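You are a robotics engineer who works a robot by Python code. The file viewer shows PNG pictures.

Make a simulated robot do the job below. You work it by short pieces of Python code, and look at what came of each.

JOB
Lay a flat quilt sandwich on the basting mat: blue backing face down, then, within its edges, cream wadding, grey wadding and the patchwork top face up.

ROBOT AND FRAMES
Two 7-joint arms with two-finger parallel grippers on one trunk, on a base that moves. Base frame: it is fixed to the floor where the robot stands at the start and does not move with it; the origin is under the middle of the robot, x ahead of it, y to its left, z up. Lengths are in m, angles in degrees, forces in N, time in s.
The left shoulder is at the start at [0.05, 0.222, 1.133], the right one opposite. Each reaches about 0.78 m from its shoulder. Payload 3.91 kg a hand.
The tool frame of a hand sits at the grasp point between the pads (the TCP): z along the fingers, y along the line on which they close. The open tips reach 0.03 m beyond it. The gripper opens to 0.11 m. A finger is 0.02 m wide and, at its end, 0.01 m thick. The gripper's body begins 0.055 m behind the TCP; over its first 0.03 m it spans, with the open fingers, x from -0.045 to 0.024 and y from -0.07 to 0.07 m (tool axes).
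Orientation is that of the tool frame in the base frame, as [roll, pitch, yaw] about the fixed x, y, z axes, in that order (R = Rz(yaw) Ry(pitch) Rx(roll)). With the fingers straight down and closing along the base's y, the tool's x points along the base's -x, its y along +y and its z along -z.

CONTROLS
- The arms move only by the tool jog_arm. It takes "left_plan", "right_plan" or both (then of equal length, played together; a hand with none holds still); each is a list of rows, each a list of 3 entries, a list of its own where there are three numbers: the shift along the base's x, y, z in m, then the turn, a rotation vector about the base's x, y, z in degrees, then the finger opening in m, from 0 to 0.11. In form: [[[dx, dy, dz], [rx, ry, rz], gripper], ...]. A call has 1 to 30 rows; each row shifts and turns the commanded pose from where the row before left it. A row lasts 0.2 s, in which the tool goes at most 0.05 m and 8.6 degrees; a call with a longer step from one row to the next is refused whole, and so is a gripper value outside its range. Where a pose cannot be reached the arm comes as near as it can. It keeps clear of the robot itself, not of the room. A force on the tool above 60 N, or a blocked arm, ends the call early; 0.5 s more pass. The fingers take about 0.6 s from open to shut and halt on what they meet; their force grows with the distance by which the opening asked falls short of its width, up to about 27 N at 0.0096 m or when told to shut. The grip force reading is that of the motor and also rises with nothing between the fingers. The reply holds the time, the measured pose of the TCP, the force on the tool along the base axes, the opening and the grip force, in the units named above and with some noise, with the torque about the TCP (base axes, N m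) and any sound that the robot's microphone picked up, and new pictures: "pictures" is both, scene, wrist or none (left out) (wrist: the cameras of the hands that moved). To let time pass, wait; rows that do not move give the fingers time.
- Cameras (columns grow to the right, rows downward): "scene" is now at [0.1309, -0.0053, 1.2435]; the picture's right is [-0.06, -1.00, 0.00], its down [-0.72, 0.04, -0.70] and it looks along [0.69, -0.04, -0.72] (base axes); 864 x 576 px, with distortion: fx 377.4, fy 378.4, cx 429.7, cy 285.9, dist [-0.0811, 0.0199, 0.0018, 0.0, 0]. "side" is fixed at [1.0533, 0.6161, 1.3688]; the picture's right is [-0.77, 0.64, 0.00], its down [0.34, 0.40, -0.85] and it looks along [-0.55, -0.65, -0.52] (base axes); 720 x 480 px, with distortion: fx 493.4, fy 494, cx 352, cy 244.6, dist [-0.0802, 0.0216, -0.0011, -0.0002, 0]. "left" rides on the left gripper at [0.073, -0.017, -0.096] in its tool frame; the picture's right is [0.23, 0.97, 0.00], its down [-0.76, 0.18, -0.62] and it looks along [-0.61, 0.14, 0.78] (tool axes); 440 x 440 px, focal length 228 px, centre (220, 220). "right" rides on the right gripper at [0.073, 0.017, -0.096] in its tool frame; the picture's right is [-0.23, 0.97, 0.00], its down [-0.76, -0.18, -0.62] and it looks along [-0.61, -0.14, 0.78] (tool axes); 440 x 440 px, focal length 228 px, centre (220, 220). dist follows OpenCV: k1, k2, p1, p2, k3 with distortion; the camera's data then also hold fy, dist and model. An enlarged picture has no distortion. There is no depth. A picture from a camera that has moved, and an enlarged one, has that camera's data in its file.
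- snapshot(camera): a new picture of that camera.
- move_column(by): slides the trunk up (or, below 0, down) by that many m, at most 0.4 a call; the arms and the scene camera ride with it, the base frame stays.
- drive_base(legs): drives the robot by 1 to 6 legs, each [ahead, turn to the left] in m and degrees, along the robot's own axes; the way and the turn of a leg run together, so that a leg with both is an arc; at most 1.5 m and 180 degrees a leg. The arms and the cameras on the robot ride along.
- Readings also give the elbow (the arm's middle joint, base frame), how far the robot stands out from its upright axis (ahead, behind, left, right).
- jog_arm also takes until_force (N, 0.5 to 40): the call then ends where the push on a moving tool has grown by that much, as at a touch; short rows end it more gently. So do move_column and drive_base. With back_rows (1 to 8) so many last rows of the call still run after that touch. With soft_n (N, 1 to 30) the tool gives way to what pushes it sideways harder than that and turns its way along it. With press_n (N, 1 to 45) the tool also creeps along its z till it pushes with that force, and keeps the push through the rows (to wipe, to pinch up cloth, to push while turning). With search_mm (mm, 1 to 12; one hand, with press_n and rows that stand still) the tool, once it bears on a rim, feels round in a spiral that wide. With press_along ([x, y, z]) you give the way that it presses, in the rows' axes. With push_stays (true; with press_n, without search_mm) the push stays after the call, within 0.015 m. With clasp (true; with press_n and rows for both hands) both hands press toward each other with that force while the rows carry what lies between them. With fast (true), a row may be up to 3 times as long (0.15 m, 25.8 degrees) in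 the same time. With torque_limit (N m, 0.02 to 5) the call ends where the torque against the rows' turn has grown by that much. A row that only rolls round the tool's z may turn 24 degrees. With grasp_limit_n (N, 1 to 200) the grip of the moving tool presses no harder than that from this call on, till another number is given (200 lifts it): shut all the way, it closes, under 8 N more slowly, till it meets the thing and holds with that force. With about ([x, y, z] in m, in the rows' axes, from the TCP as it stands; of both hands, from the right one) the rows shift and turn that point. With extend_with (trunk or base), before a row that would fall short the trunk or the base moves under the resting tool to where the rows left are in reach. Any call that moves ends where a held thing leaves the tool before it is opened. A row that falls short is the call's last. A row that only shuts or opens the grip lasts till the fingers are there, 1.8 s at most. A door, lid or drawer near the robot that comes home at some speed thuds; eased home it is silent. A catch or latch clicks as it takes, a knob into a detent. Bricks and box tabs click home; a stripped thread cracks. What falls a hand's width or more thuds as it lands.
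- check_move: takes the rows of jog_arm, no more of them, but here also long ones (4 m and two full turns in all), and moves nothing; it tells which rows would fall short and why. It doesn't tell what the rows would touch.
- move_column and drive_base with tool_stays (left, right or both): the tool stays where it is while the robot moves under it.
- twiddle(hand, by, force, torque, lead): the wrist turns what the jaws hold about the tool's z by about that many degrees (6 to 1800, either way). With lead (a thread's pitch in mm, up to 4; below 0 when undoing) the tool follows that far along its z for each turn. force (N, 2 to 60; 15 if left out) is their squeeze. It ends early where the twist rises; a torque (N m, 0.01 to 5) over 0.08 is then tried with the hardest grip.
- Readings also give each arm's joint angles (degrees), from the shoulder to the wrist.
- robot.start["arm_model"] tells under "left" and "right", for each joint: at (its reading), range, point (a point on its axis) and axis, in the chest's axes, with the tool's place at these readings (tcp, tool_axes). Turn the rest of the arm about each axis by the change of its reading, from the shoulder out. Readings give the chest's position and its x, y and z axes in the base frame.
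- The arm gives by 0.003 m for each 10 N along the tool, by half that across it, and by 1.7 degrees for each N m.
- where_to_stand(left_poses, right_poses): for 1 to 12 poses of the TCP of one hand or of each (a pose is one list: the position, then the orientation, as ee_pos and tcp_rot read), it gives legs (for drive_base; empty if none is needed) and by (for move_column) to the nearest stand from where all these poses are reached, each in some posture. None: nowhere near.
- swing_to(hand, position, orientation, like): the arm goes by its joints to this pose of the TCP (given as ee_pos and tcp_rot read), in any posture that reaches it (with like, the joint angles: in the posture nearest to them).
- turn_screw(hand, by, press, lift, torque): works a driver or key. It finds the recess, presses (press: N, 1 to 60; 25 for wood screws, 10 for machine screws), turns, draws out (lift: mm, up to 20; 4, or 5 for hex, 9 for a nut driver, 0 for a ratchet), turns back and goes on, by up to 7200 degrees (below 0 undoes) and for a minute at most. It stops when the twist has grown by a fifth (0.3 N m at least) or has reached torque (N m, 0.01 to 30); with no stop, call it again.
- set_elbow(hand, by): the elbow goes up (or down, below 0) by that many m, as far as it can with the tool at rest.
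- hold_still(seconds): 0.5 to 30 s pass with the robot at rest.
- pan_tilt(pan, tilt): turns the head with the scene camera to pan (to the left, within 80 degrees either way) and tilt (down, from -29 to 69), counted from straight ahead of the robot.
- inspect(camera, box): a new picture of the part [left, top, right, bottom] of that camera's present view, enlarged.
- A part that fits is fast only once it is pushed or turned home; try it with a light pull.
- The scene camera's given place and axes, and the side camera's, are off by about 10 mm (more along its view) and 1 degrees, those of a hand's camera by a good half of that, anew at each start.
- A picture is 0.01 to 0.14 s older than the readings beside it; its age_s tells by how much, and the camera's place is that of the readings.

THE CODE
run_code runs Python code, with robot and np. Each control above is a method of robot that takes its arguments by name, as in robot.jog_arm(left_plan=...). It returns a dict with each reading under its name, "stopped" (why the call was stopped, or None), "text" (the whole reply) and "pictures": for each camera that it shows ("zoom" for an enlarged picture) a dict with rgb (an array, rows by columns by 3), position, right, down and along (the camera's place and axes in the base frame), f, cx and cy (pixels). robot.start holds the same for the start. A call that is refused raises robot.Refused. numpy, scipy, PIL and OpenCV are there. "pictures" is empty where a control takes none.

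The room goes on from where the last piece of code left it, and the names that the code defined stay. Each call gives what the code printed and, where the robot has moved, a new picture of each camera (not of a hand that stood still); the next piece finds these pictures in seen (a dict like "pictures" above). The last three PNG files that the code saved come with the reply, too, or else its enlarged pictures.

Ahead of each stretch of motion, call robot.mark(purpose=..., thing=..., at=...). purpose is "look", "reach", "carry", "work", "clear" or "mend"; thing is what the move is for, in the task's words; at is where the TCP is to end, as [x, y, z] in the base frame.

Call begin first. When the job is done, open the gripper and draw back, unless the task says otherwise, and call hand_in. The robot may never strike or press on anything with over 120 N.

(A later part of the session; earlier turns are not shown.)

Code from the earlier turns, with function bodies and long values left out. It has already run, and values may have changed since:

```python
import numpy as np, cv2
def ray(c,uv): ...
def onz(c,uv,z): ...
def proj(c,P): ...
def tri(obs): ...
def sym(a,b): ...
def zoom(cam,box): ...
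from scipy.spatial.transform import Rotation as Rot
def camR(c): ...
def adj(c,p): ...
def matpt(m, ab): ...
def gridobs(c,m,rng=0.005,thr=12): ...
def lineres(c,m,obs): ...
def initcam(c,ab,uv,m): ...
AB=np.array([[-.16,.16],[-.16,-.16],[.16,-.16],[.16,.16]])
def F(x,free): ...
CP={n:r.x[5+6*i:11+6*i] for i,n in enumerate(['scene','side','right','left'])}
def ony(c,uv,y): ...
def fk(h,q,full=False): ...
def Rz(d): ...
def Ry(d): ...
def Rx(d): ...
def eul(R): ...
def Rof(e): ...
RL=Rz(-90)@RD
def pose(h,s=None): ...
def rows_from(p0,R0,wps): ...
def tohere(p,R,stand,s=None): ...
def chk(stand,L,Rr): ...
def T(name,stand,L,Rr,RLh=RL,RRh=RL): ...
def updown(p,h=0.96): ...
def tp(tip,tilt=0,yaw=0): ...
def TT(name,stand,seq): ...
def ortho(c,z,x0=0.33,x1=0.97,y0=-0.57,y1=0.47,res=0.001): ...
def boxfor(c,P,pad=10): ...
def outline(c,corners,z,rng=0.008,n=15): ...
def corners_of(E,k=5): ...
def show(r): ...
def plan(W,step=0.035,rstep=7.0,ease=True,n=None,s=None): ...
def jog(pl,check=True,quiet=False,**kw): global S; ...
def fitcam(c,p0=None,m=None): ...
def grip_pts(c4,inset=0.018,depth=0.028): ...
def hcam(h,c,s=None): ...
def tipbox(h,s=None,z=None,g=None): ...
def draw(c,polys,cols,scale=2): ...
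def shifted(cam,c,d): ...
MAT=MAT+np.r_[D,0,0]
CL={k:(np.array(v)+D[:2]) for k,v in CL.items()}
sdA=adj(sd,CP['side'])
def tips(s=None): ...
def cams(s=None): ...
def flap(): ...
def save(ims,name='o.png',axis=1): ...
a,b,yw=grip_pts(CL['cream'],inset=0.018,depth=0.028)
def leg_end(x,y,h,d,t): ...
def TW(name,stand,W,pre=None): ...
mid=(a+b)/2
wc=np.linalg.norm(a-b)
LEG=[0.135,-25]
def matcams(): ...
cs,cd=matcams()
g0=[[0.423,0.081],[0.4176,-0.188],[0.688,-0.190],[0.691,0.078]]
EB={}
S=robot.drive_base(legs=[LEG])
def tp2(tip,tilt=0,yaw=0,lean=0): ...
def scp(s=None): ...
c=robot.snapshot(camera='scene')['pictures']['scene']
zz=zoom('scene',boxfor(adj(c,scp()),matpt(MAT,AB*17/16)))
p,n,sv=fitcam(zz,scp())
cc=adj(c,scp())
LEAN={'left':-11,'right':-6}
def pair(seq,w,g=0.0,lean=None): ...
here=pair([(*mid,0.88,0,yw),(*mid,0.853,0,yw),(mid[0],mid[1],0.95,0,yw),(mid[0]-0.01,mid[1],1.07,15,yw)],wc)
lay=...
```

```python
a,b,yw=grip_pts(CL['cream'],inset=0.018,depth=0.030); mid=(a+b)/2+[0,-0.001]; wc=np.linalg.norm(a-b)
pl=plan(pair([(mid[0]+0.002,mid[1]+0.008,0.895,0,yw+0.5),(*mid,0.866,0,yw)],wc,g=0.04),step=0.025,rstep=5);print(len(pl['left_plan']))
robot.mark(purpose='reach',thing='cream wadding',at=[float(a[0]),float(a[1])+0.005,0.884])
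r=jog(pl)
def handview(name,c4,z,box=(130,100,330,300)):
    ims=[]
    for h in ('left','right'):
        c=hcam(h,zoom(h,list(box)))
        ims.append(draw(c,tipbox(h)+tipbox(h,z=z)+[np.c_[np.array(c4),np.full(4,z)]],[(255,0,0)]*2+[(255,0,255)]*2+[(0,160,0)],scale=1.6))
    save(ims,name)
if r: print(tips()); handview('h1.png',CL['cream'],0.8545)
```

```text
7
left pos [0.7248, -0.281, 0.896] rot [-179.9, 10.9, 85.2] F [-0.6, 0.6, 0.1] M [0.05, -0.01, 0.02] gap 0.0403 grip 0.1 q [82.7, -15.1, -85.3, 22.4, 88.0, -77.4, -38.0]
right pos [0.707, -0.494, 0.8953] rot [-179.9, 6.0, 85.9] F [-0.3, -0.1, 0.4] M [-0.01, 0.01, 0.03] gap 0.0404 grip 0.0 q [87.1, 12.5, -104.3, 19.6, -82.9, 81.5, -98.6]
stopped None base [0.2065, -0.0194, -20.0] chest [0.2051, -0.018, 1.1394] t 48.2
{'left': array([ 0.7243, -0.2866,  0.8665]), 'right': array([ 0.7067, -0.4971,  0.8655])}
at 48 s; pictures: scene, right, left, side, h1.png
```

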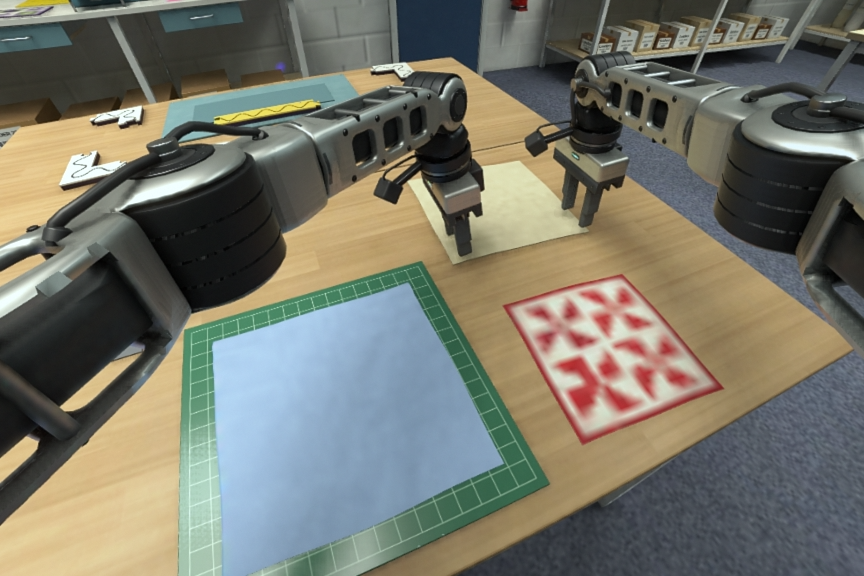

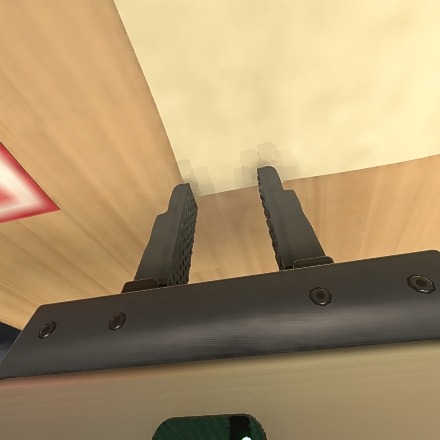

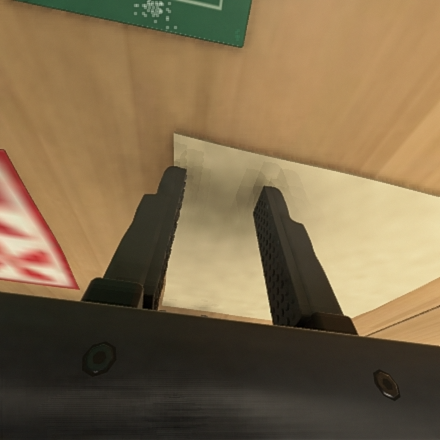

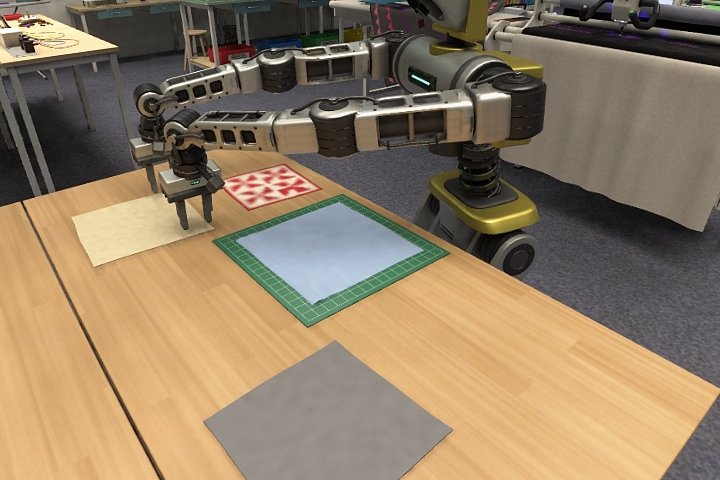

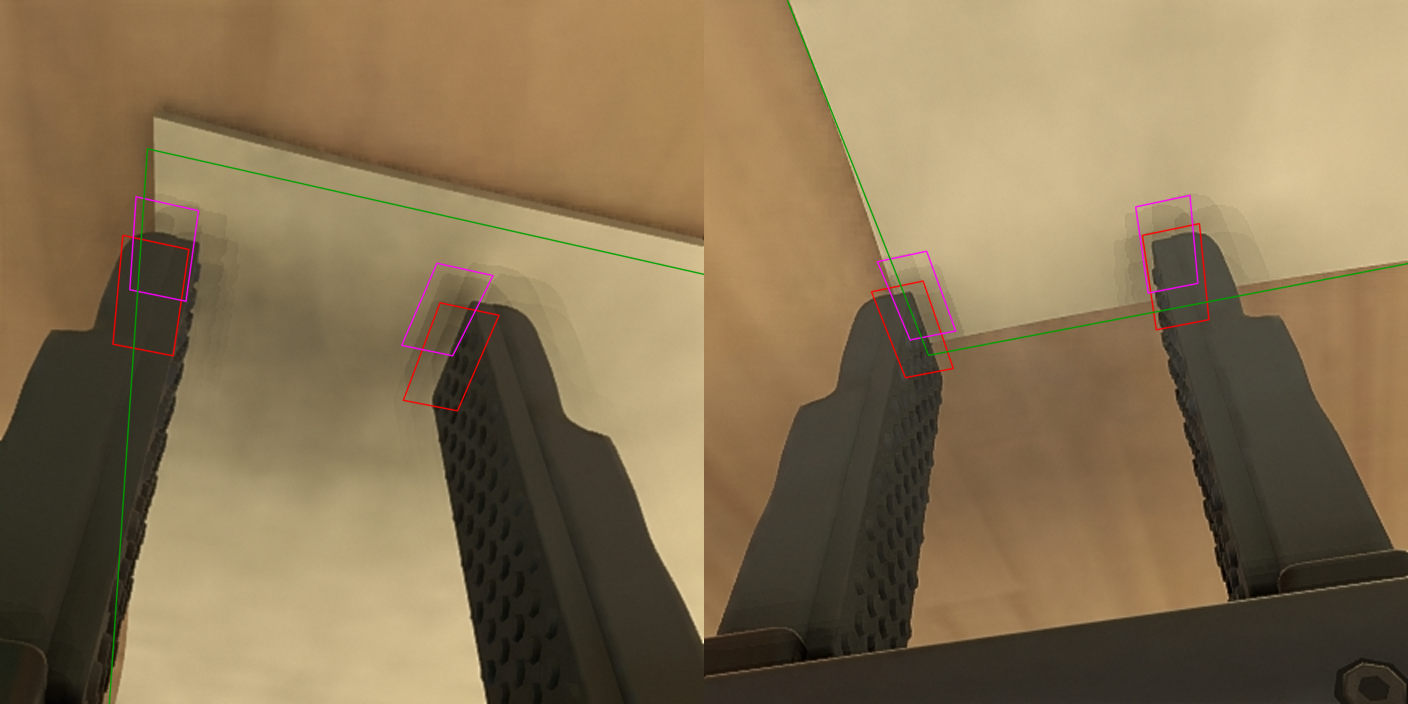

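```python
def pinch(dl,dr,g=0.04,f=7):
    mk=lambda d:[[list(d),[0,0,0],g]]+[[[0,0,0],[0,0,0],g]]*5+[[[0,0,0],[0,0,0],0.0]]
    return jog({'left_plan':mk(dl),'right_plan':mk(dr)},check=False,press_n=f)
robot.mark(purpose='reach',thing='cream wadding',at=[0.726,-0.279,0.884])
r=pinch([0.001,0.003,-0.006],[0.0015,0.005,-0.006]); print(tips())
save([zoom('left',[140,100,320,280]),zoom('right',[140,100,320,280]),zoom('scene',[400,170,620,290])],'p1.png')
```

```text
left pos [0.7253, -0.2796, 0.8836] rot [180.0, 11.0, 85.4] F [-0.7, 0.7, 8.6] M [0.04, 0.04, 0.03] gap 0.0043 grip 9.2 q [81.4, -16.4, -84.8, 19.4, 87.2, -76.3, -39.9]
right pos [0.7102, -0.4907, 0.8827] rot [179.8, 6.0, 85.5] F [0.6, 0.8, 7.3] M [0.07, -0.02, -0.03] gap 0.0035 grip 27.3 q [85.1, 10.0, -103.9, 15.0, -82.8, 80.3, -100.1]
stopped None base [0.2066, -0.0194, -20.0] chest [0.2041, -0.0167, 1.1394] t 54.6
{'left': array([ 0.7248, -0.2853,  0.8542]), 'right': array([ 0.7101, -0.4938,  0.8529])}
at 55 s; pictures: scene, right, left, side, p1.png
```

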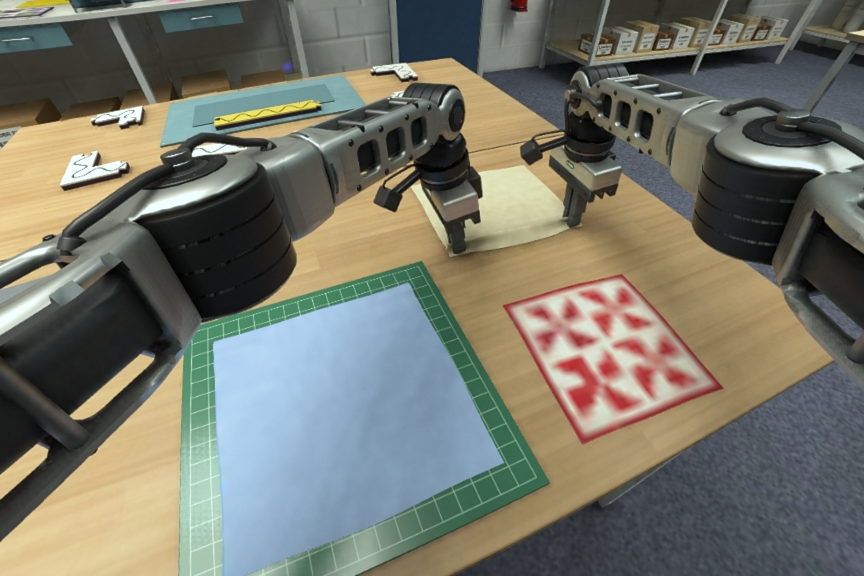

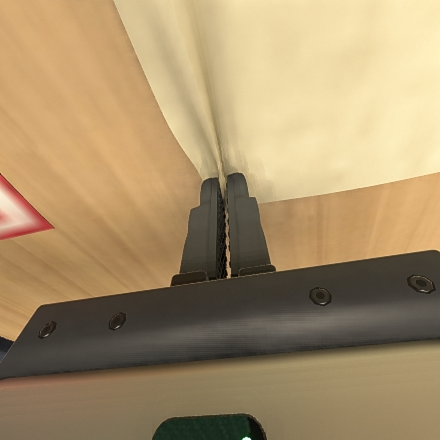

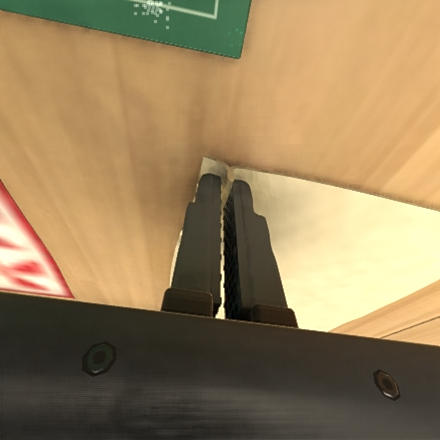

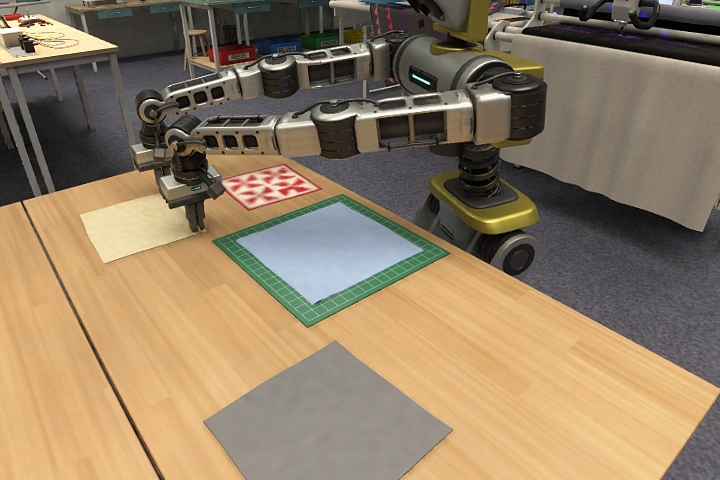

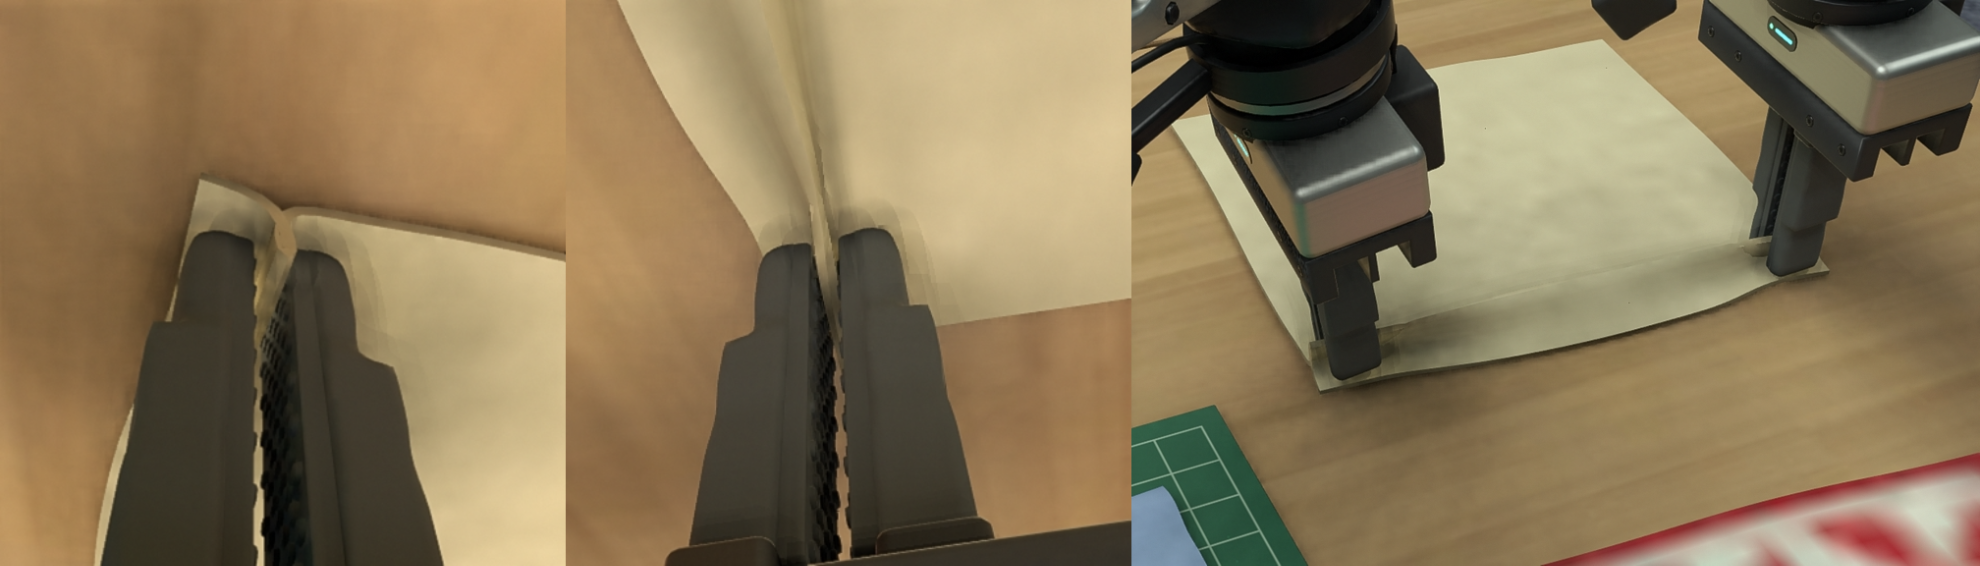

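```python
zs=adj(zoom('side',[60,180,220,280]),CP['side']); zc_=adj(zoom('scene',[400,150,620,290]),scp())
t=tips(); 
def gripframe(t):
    e=(t['left']-t['right'])[:2]; w=np.linalg.norm(e); e/=w; f=np.array([e[1],-e[0]]); return (t['left']+t['right'])[:2]/2,f,e,w
m_,f_,e_,WC=gripframe(t); print(m_,np.degrees(np.arctan2(f_[1],f_[0])),WC)
g4=CL['cream']-np.array([[0.018,0]]*4)
E=outline(zs,g4,0.854,rng=0.01)
for nm,e in zip(('near','right','far','left'),E): print(nm,np.round(np.c_[(e-m_)@f_,(e-m_)@e_][::2].T,4).tolist())
for uv in ((80,213),(103,263)):
    q=onz(sdA,uv,0.854)[:2]; print(q,(q-m_)@f_,(q-m_)@e_)
for h in ('left','right'): print(h,Rot.from_matrix(pose(h)[1]@tp2([0,0,0],0,np.degrees(np.arctan2(f_[1],f_[0])),LEAN[h])[1].T).as_rotvec(degrees=True))
ywc=np.degrees(np.arctan2(f_[1],f_[0]))
HOME=(0.10,0,0,0)
W=pair([(m_[0]+0.005,m_[1],0.91,0,ywc),(m_[0]+0.01,m_[1]+0.01,1.0,8,ywc),(m_[0]+0.012,m_[1]+0.045,1.065,14,ywc-4)],WC-0.001)
We=pair([(0.675,-0.055,1.078,15,-0.7)],WC-0.001)
for h in W: W[h].append((*tohere(We[h][0][0],We[h][0][1],HOME),0.0))
pl=plan(W,step=0.03,rstep=5);print(len(pl['left_plan']))
robot.mark(purpose='carry',thing='cream wadding',at=[0.668,0.053,1.106])
r=jog(pl)
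```

```text
[ 0.7174 -0.3896] -4.05490580064829 0.20905186298421247
near [[nan, -0.0449, -0.0384, -0.0494, -0.0486, -0.0528, -0.056, -0.0537], [nan, 0.0772, 0.0457, 0.0142, -0.0173, -0.0488, -0.0803, -0.1119]]
right [[-0.0366, -0.005, 0.0265, 0.058, 0.0895, 0.121, 0.1525, 0.184], [-0.1325, -0.1201, -0.1244, -0.1262, -0.1271, -0.1264, -0.1252, -0.1248]]
far [[0.1971, 0.1973, 0.1988, 0.2005, 0.2005, 0.1992, 0.1981, 0.1979], [-0.1127, -0.0813, -0.05, -0.0187, 0.0126, 0.044, 0.0753, 0.1067]]
left [[0.1857, 0.1542, 0.1227, 0.0912, 0.0597, 0.0281, -0.0034, -0.0349], [0.1195, 0.1185, 0.1188, 0.1198, 0.1206, 0.1201, 0.1119, 0.1164]]
[ 0.9019 -0.5353] 0.19425960924068858 -0.13232708643123248
[ 0.9237 -0.2859] 0.19836408832596245 0.11795094018628519
left [ 0.     -0.     -0.5451]
right [-0.0148 -0.1984 -0.4242]
14
left pos [0.7609, -0.1616, 1.1013] rot [164.8, 10.8, 66.5] F [-0.1, -0.4, -0.7] M [-0.01, 0.02, 0.02] gap 0.004 grip 8.5 q [100.2, 17.4, -78.5, 66.4, 89.3, -89.0, -42.0]
right pos [0.6844, -0.3591, 1.1041] rot [165.2, 6.1, 67.9] F [0.2, -0.7, 0.8] M [-0.01, 0.01, 0.08] gap 0.0034 grip 26.8 q [113.9, 24.1, -101.5, 71.3, -83.9, 90.1, -43.6]
stopped None base [0.2065, -0.0194, -20.0] chest [0.2053, -0.0193, 1.1401] t 57.9
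at 58 s; pictures: scene, right, left, side, 189_zoom.png, 190_zoom.png
```

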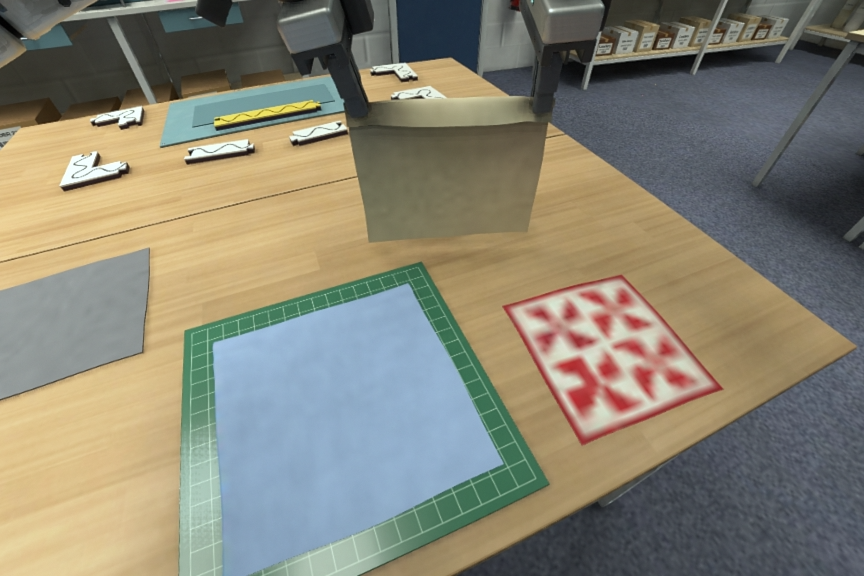

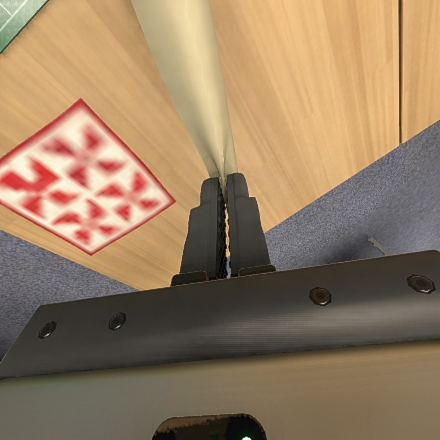

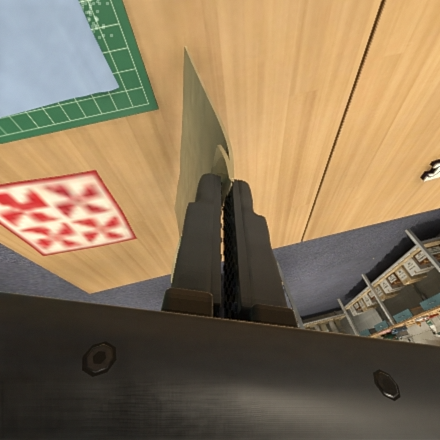

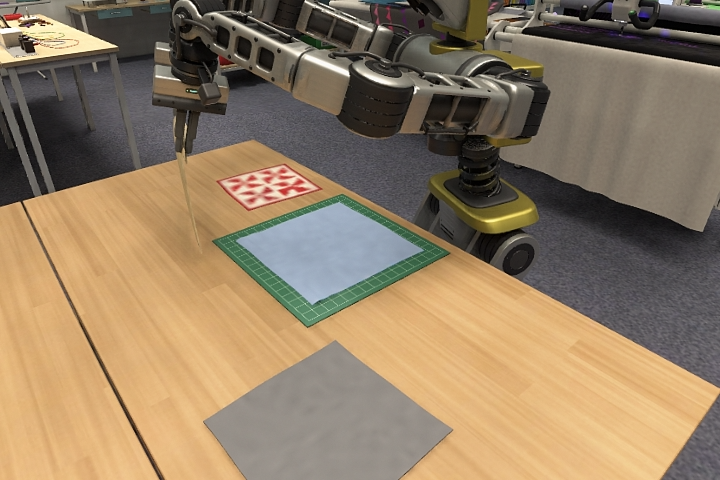

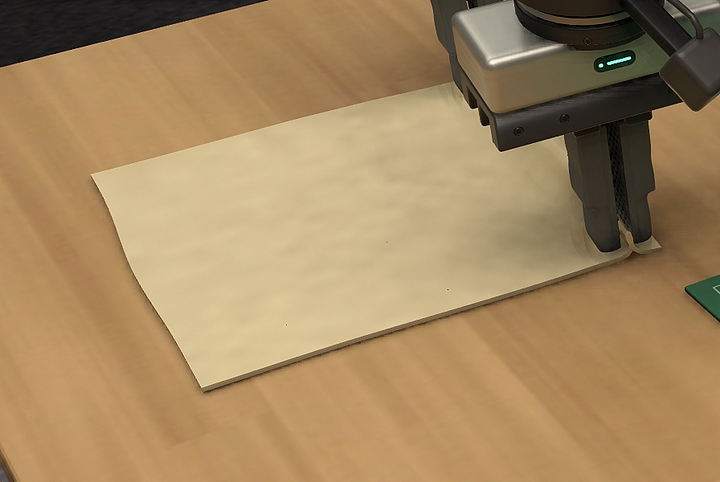

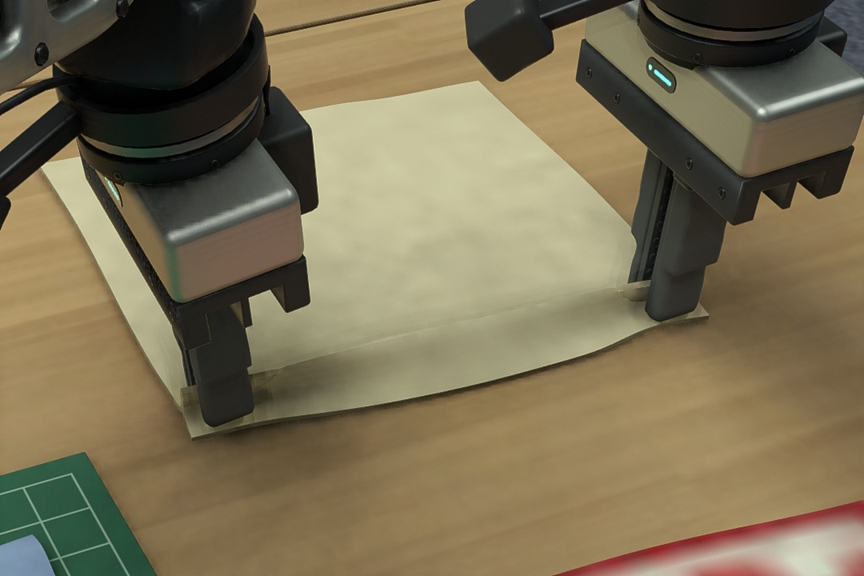

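```python
robot.mark(purpose='carry',thing='cream wadding',at=[0.668,0.053,1.103])
S=robot.drive_base(legs=[[-0.109,20]]); show(S); print(tips())
a1=zoom('side',[200,80,400,330]);c1=zoom('scene',[320,70,600,300]);save([a1,c1],'c1.png')
```

```text
left pos [0.6696, 0.0581, 1.1005] rot [164.8, 10.7, 86.8] F [0.7, -0.4, -0.3] M [-0.01, 0.03, -0.03] gap 0.004 grip 9.1 q [100.1, 17.3, -78.5, 66.5, 89.3, -89.1, -41.9]
right pos [0.6646, -0.1525, 1.1032] rot [165.2, 6.0, 87.9] F [0.0, 0.7, -0.3] M [0.01, -0.03, -0.06] gap 0.0034 grip 26.7 q [113.9, 24.1, -101.5, 71.1, -83.9, 90.1, -43.5]
stopped None base [0.099, 0.0019, 0.2] chest [0.0982, 0.0011, 1.1392] t 59.8
{'left': array([0.6772, 0.0523, 1.0721]), 'right': array([ 0.6721, -0.1558,  1.0744])}
at 60 s; pictures: scene, right, left, side, c1.png
```

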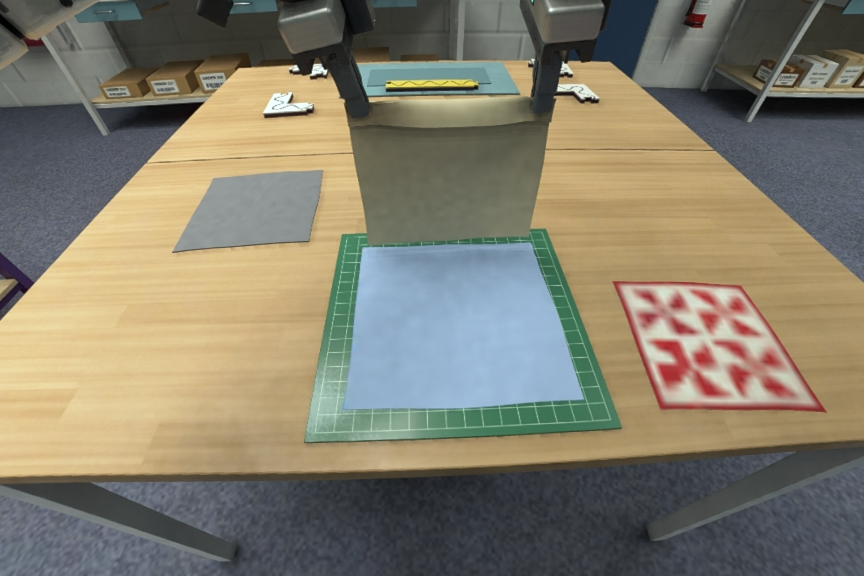

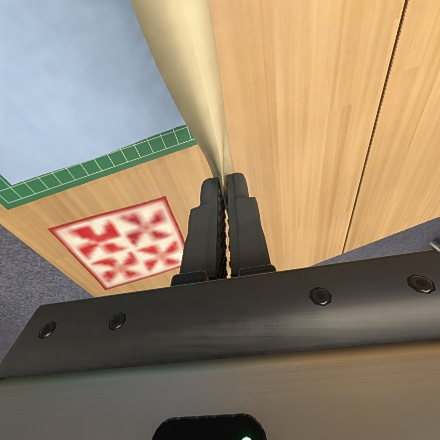

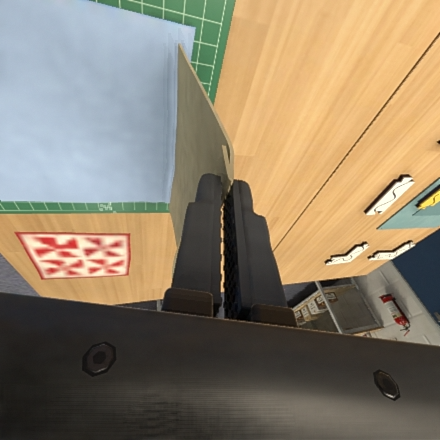

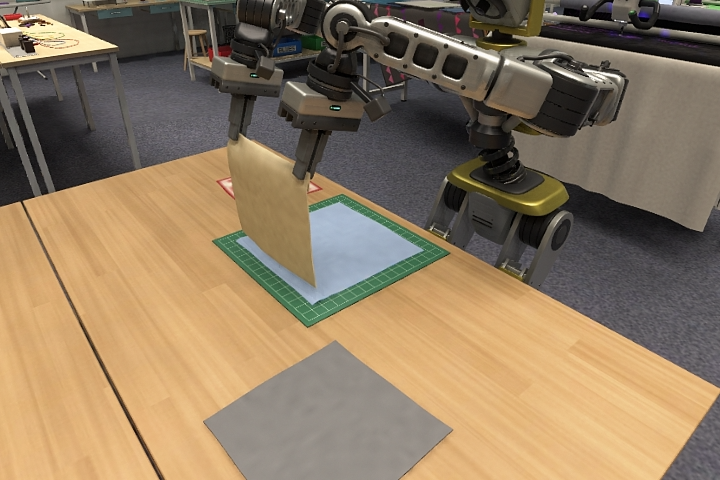

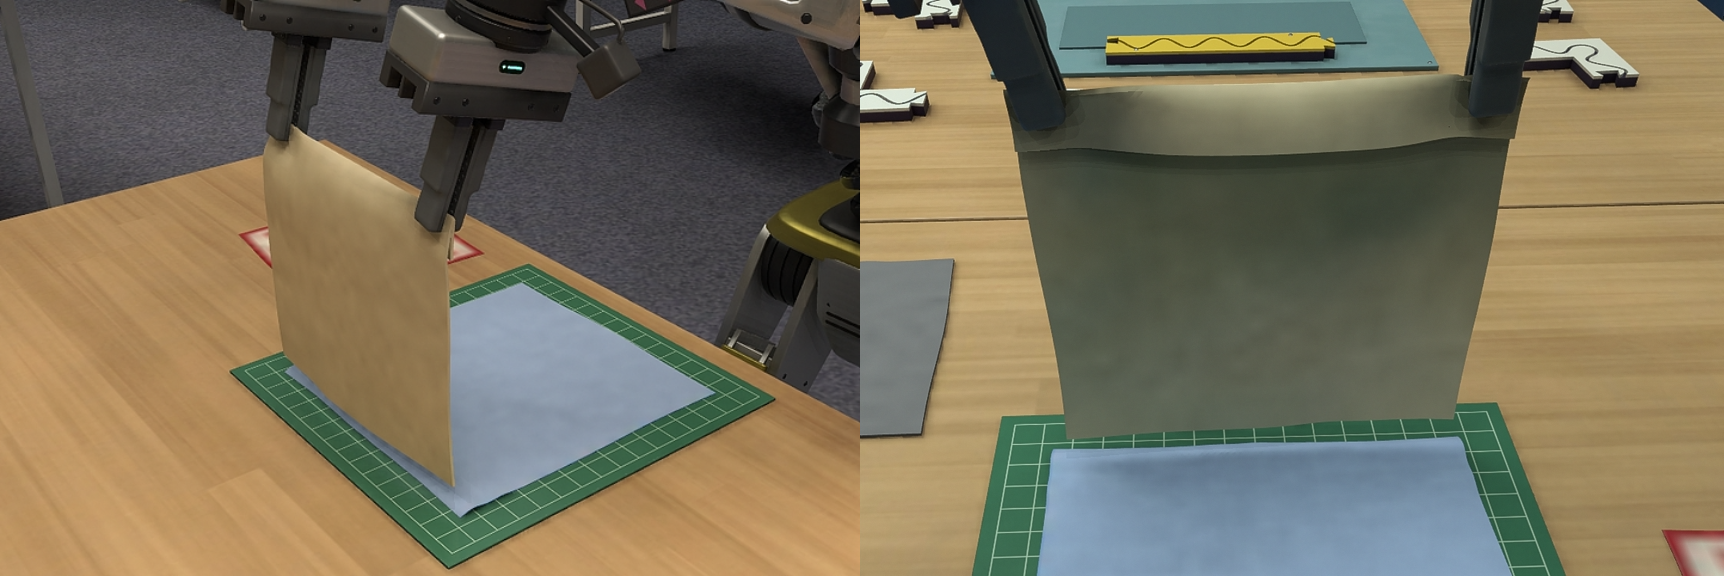

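```python
cs,cd=matcams(); p,n,sv=fitcam(cs,scp());print('scene drift',p[:3]-scp()[:3],np.degrees(p[3:]-scp()[3:]),n,sv)
A=adj(a1,CP['side']);C=adj(c1,p); k=a1['rgb'].shape[0]/576
print(a1['rgb'].shape,c1['rgb'].shape)
print('bl',tri([(A,(454*k,487*k)),(C,(1067-860,438))]));print('br',tri([(A,(284*k,354*k)),(C,(1455-860,418))]))
print('mid',onz(C,(1260-860,428),0.876))
print(tips())
```

```text
scene drift [ 0.0003  0.     -0.0001] [-0.0058  0.001   0.001 ] 143 0.14402429359403313
(482, 720, 3) (576, 864, 3)
bl (array([0.6836, 0.0639, 0.8707]), array([0.0018, 0.0018]))
br (array([ 0.6863, -0.1856,  0.8729]), array([0.0016, 0.0016]))
mid [ 0.6781 -0.0574  0.876 ]
{'left': array([0.6772, 0.0523, 1.0721]), 'right': array([ 0.6721, -0.1558,  1.0744])}
at 61 s; pictures: 199_zoom.png, 200_zoom.png
```

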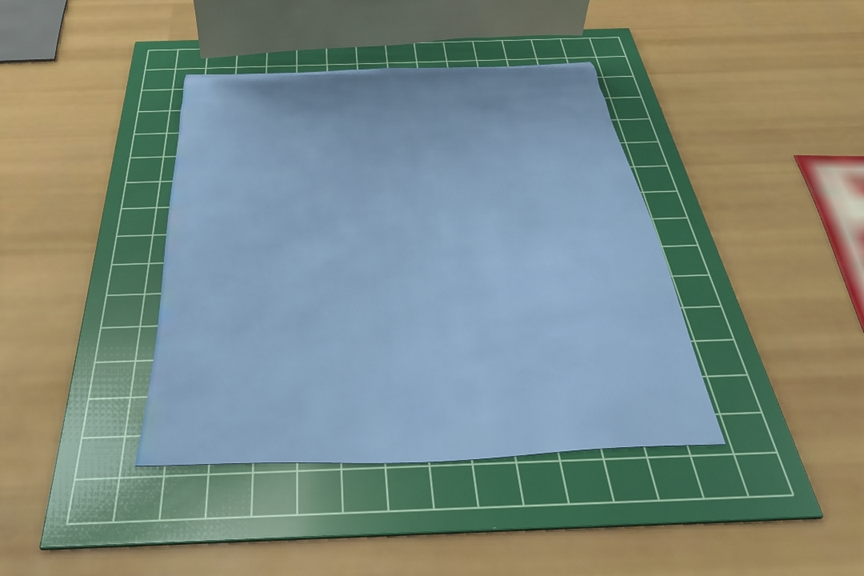

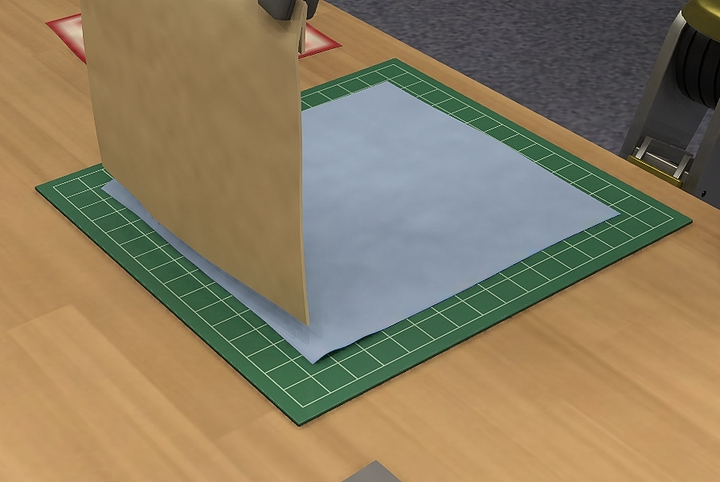

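```python
def lift_left(W,dz):
    W['left']=[(p+[0,0,dz/2],R,g) for p,R,g in W['left']]; W['right']=[(p-[0,0,dz/2],R,g) for p,R,g in W['right']]; return W
Y=lambda x:-0.051-0.0122*(x-0.477)
seq=[(x,Y(x),z,t,-0.7) for x,z,t in ((0.668,1.058,15),(0.652,1.043,15),(0.621,1.018,14),(0.572,0.975,12),(0.522,0.925,9),(0.499,0.895,7))]
pl=plan(lift_left(pair(seq,WC-0.0005),0.0013),step=0.02);print(len(pl['left_plan']))
robot.mark(purpose='carry',thing='cream wadding',at=[0.497,0.059,0.925])
r=jog(pl); print(tips())
cs,cd=matcams()
def ov(c,z,res=0.0005): return ortho(c,z,0.375,0.735,-0.235,0.125,res)
save([ov(adj(cs,scp()),0.857),ov(adj(cd,CP['side']),0.857)],'c2.png')
```

```text
17
left pos [0.4953, 0.0563, 0.9266] rot [172.9, 10.8, 87.9] F [-0.1, -0.2, -0.7] M [0.03, -0.01, 0.0] gap 0.004 grip 9.5 q [82.8, 33.8, -86.3, 114.1, 79.6, -80.1, -11.3]
right pos [0.4953, -0.1527, 0.9225] rot [173.0, 6.0, 88.7] F [-0.1, -0.5, -0.1] M [0.01, -0.09, -0.02] gap 0.0034 grip 26.9 q [102.9, 40.2, -109.6, 117.7, -94.6, 79.9, -11.7]
stopped None base [0.0986, 0.0019, 0.2] chest [0.0971, 0.0008, 1.1345] t 65.3
{'left': array([0.4988, 0.0506, 0.8974]), 'right': array([ 0.4989, -0.1559,  0.8929])}
at 65 s; pictures: scene, right, left, side, c2.png
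```

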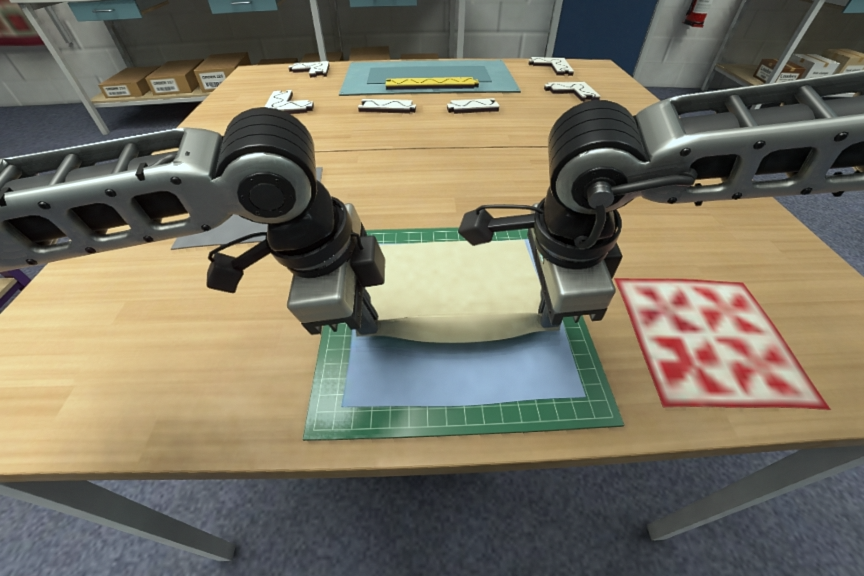

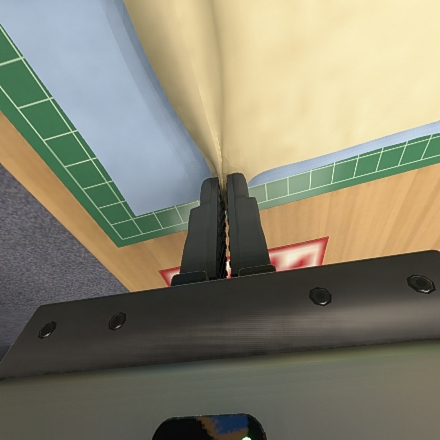

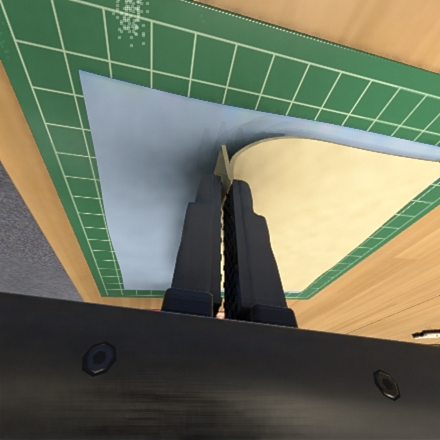

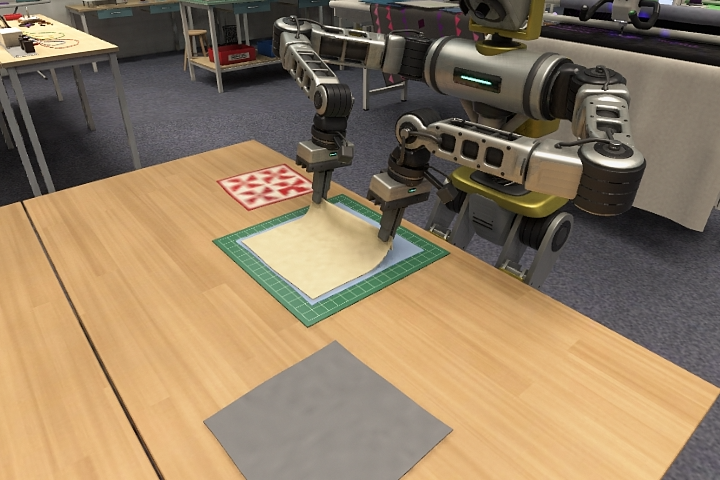

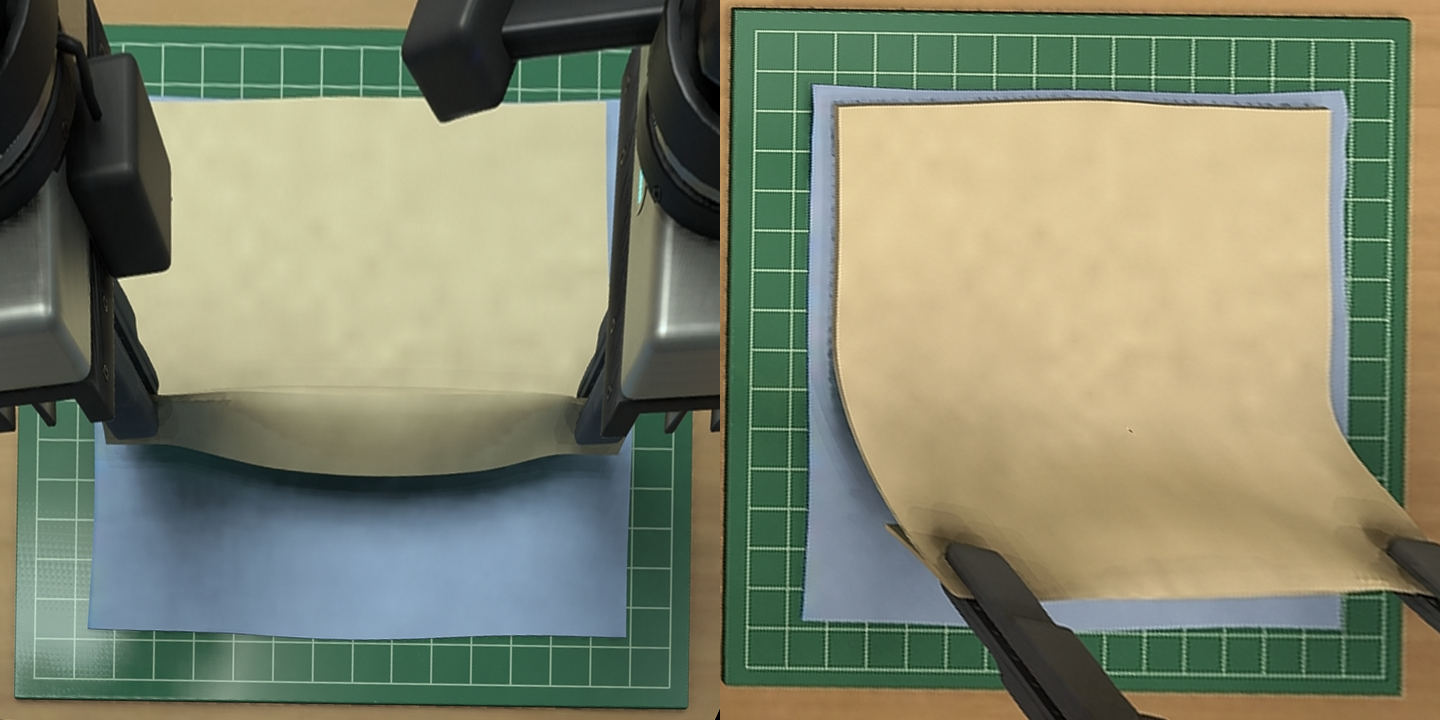

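```python
a=zoom('side',[350,210,430,280]);b=zoom('left',[170,110,290,230]);c=zoom('right',[80,0,300,220]);d=zoom('scene',[330,290,590,370])
save([a,b,c],'t1.png');save([d],'t2.png')
c1=adj(seen['scene'],scp()); rcam=hcam('right',seen['right']); 
for z in (0.865,0.875,0.885): print(z,onz(c1,(455,343),z),onz(rcam,(128,0),z),onz(rcam,(140,60),z))
```

```text
0.865 [ 0.4913 -0.0487  0.865 ] [ 0.4794 -0.0585  0.865 ] [ 0.474  -0.0807  0.865 ]
0.875 [ 0.4845 -0.0476  0.875 ] [ 0.4807 -0.059   0.875 ] [ 0.4757 -0.0797  0.875 ]
0.885 [ 0.4777 -0.0465  0.885 ] [ 0.4821 -0.0595  0.885 ] [ 0.4775 -0.0787  0.885 ]
at 65 s; pictures: t1.png, t2.png
```

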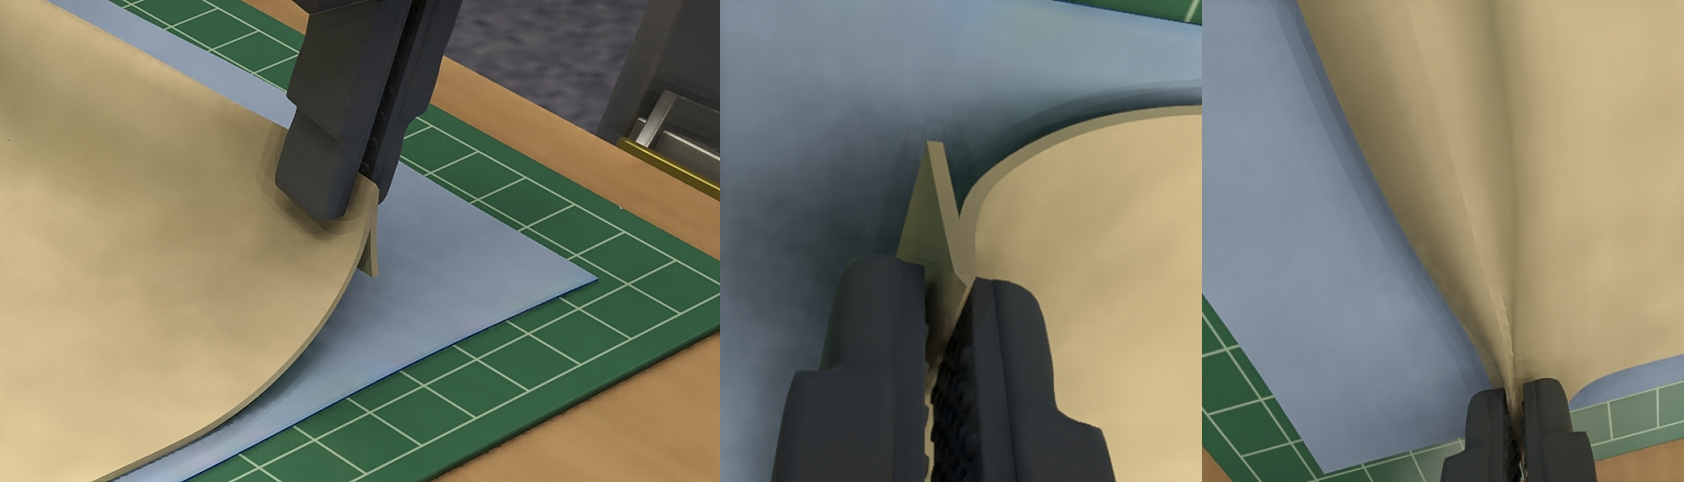

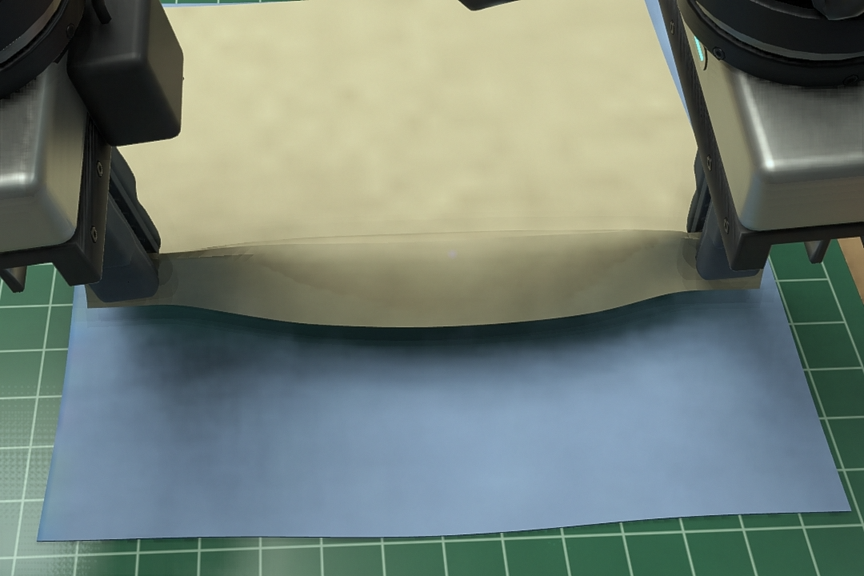

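```python
seq=[(0.490,-0.0515,0.883,0,-0.6),(0.485,-0.0515,0.8745,-8,-0.6)]
pl=plan(lift_left(pair(seq,WC-0.0005),0.0013),step=0.01,rstep=4);print(len(pl['left_plan']))
robot.mark(purpose='carry',thing='cream wadding',at=[0.49,0.059,0.904])
r=jog(pl); print(tips())
cs,cd=matcams()
save([ov(adj(cs,scp()),0.859),ov(adj(cd,CP['side']),0.859)],'c2.png')
a=zoom('side',[350,210,430,280]);b=zoom('left',[150,110,290,230]);c=zoom('right',[80,0,300,220]);save([a,b,c],'t1.png')
```

```text
7
left pos [0.4913, 0.0597, 0.9038] rot [-172.1, 11.3, 90.7] F [0.0, -1.3, -0.7] M [-0.04, -0.01, 0.04] gap 0.004 grip 9.5 q [80.2, 31.8, -86.3, 103.7, 92.5, -82.3, -19.2]
right pos [0.4871, -0.1517, 0.9041] rot [-172.1, 5.8, 90.0] F [-0.2, 2.1, -0.7] M [0.08, -0.04, -0.02] gap 0.0034 grip 27.0 q [100.0, 37.1, -110.0, 107.6, -81.2, 82.6, -22.0]
stopped None base [0.0986, 0.0019, 0.2] chest [0.0974, 0.0019, 1.1323] t 67.2
{'left': array([0.4872, 0.0538, 0.8747]), 'right': array([ 0.483 , -0.1547,  0.8745])}
at 67 s; pictures: scene, right, left, side, c2.png, t1.png
```

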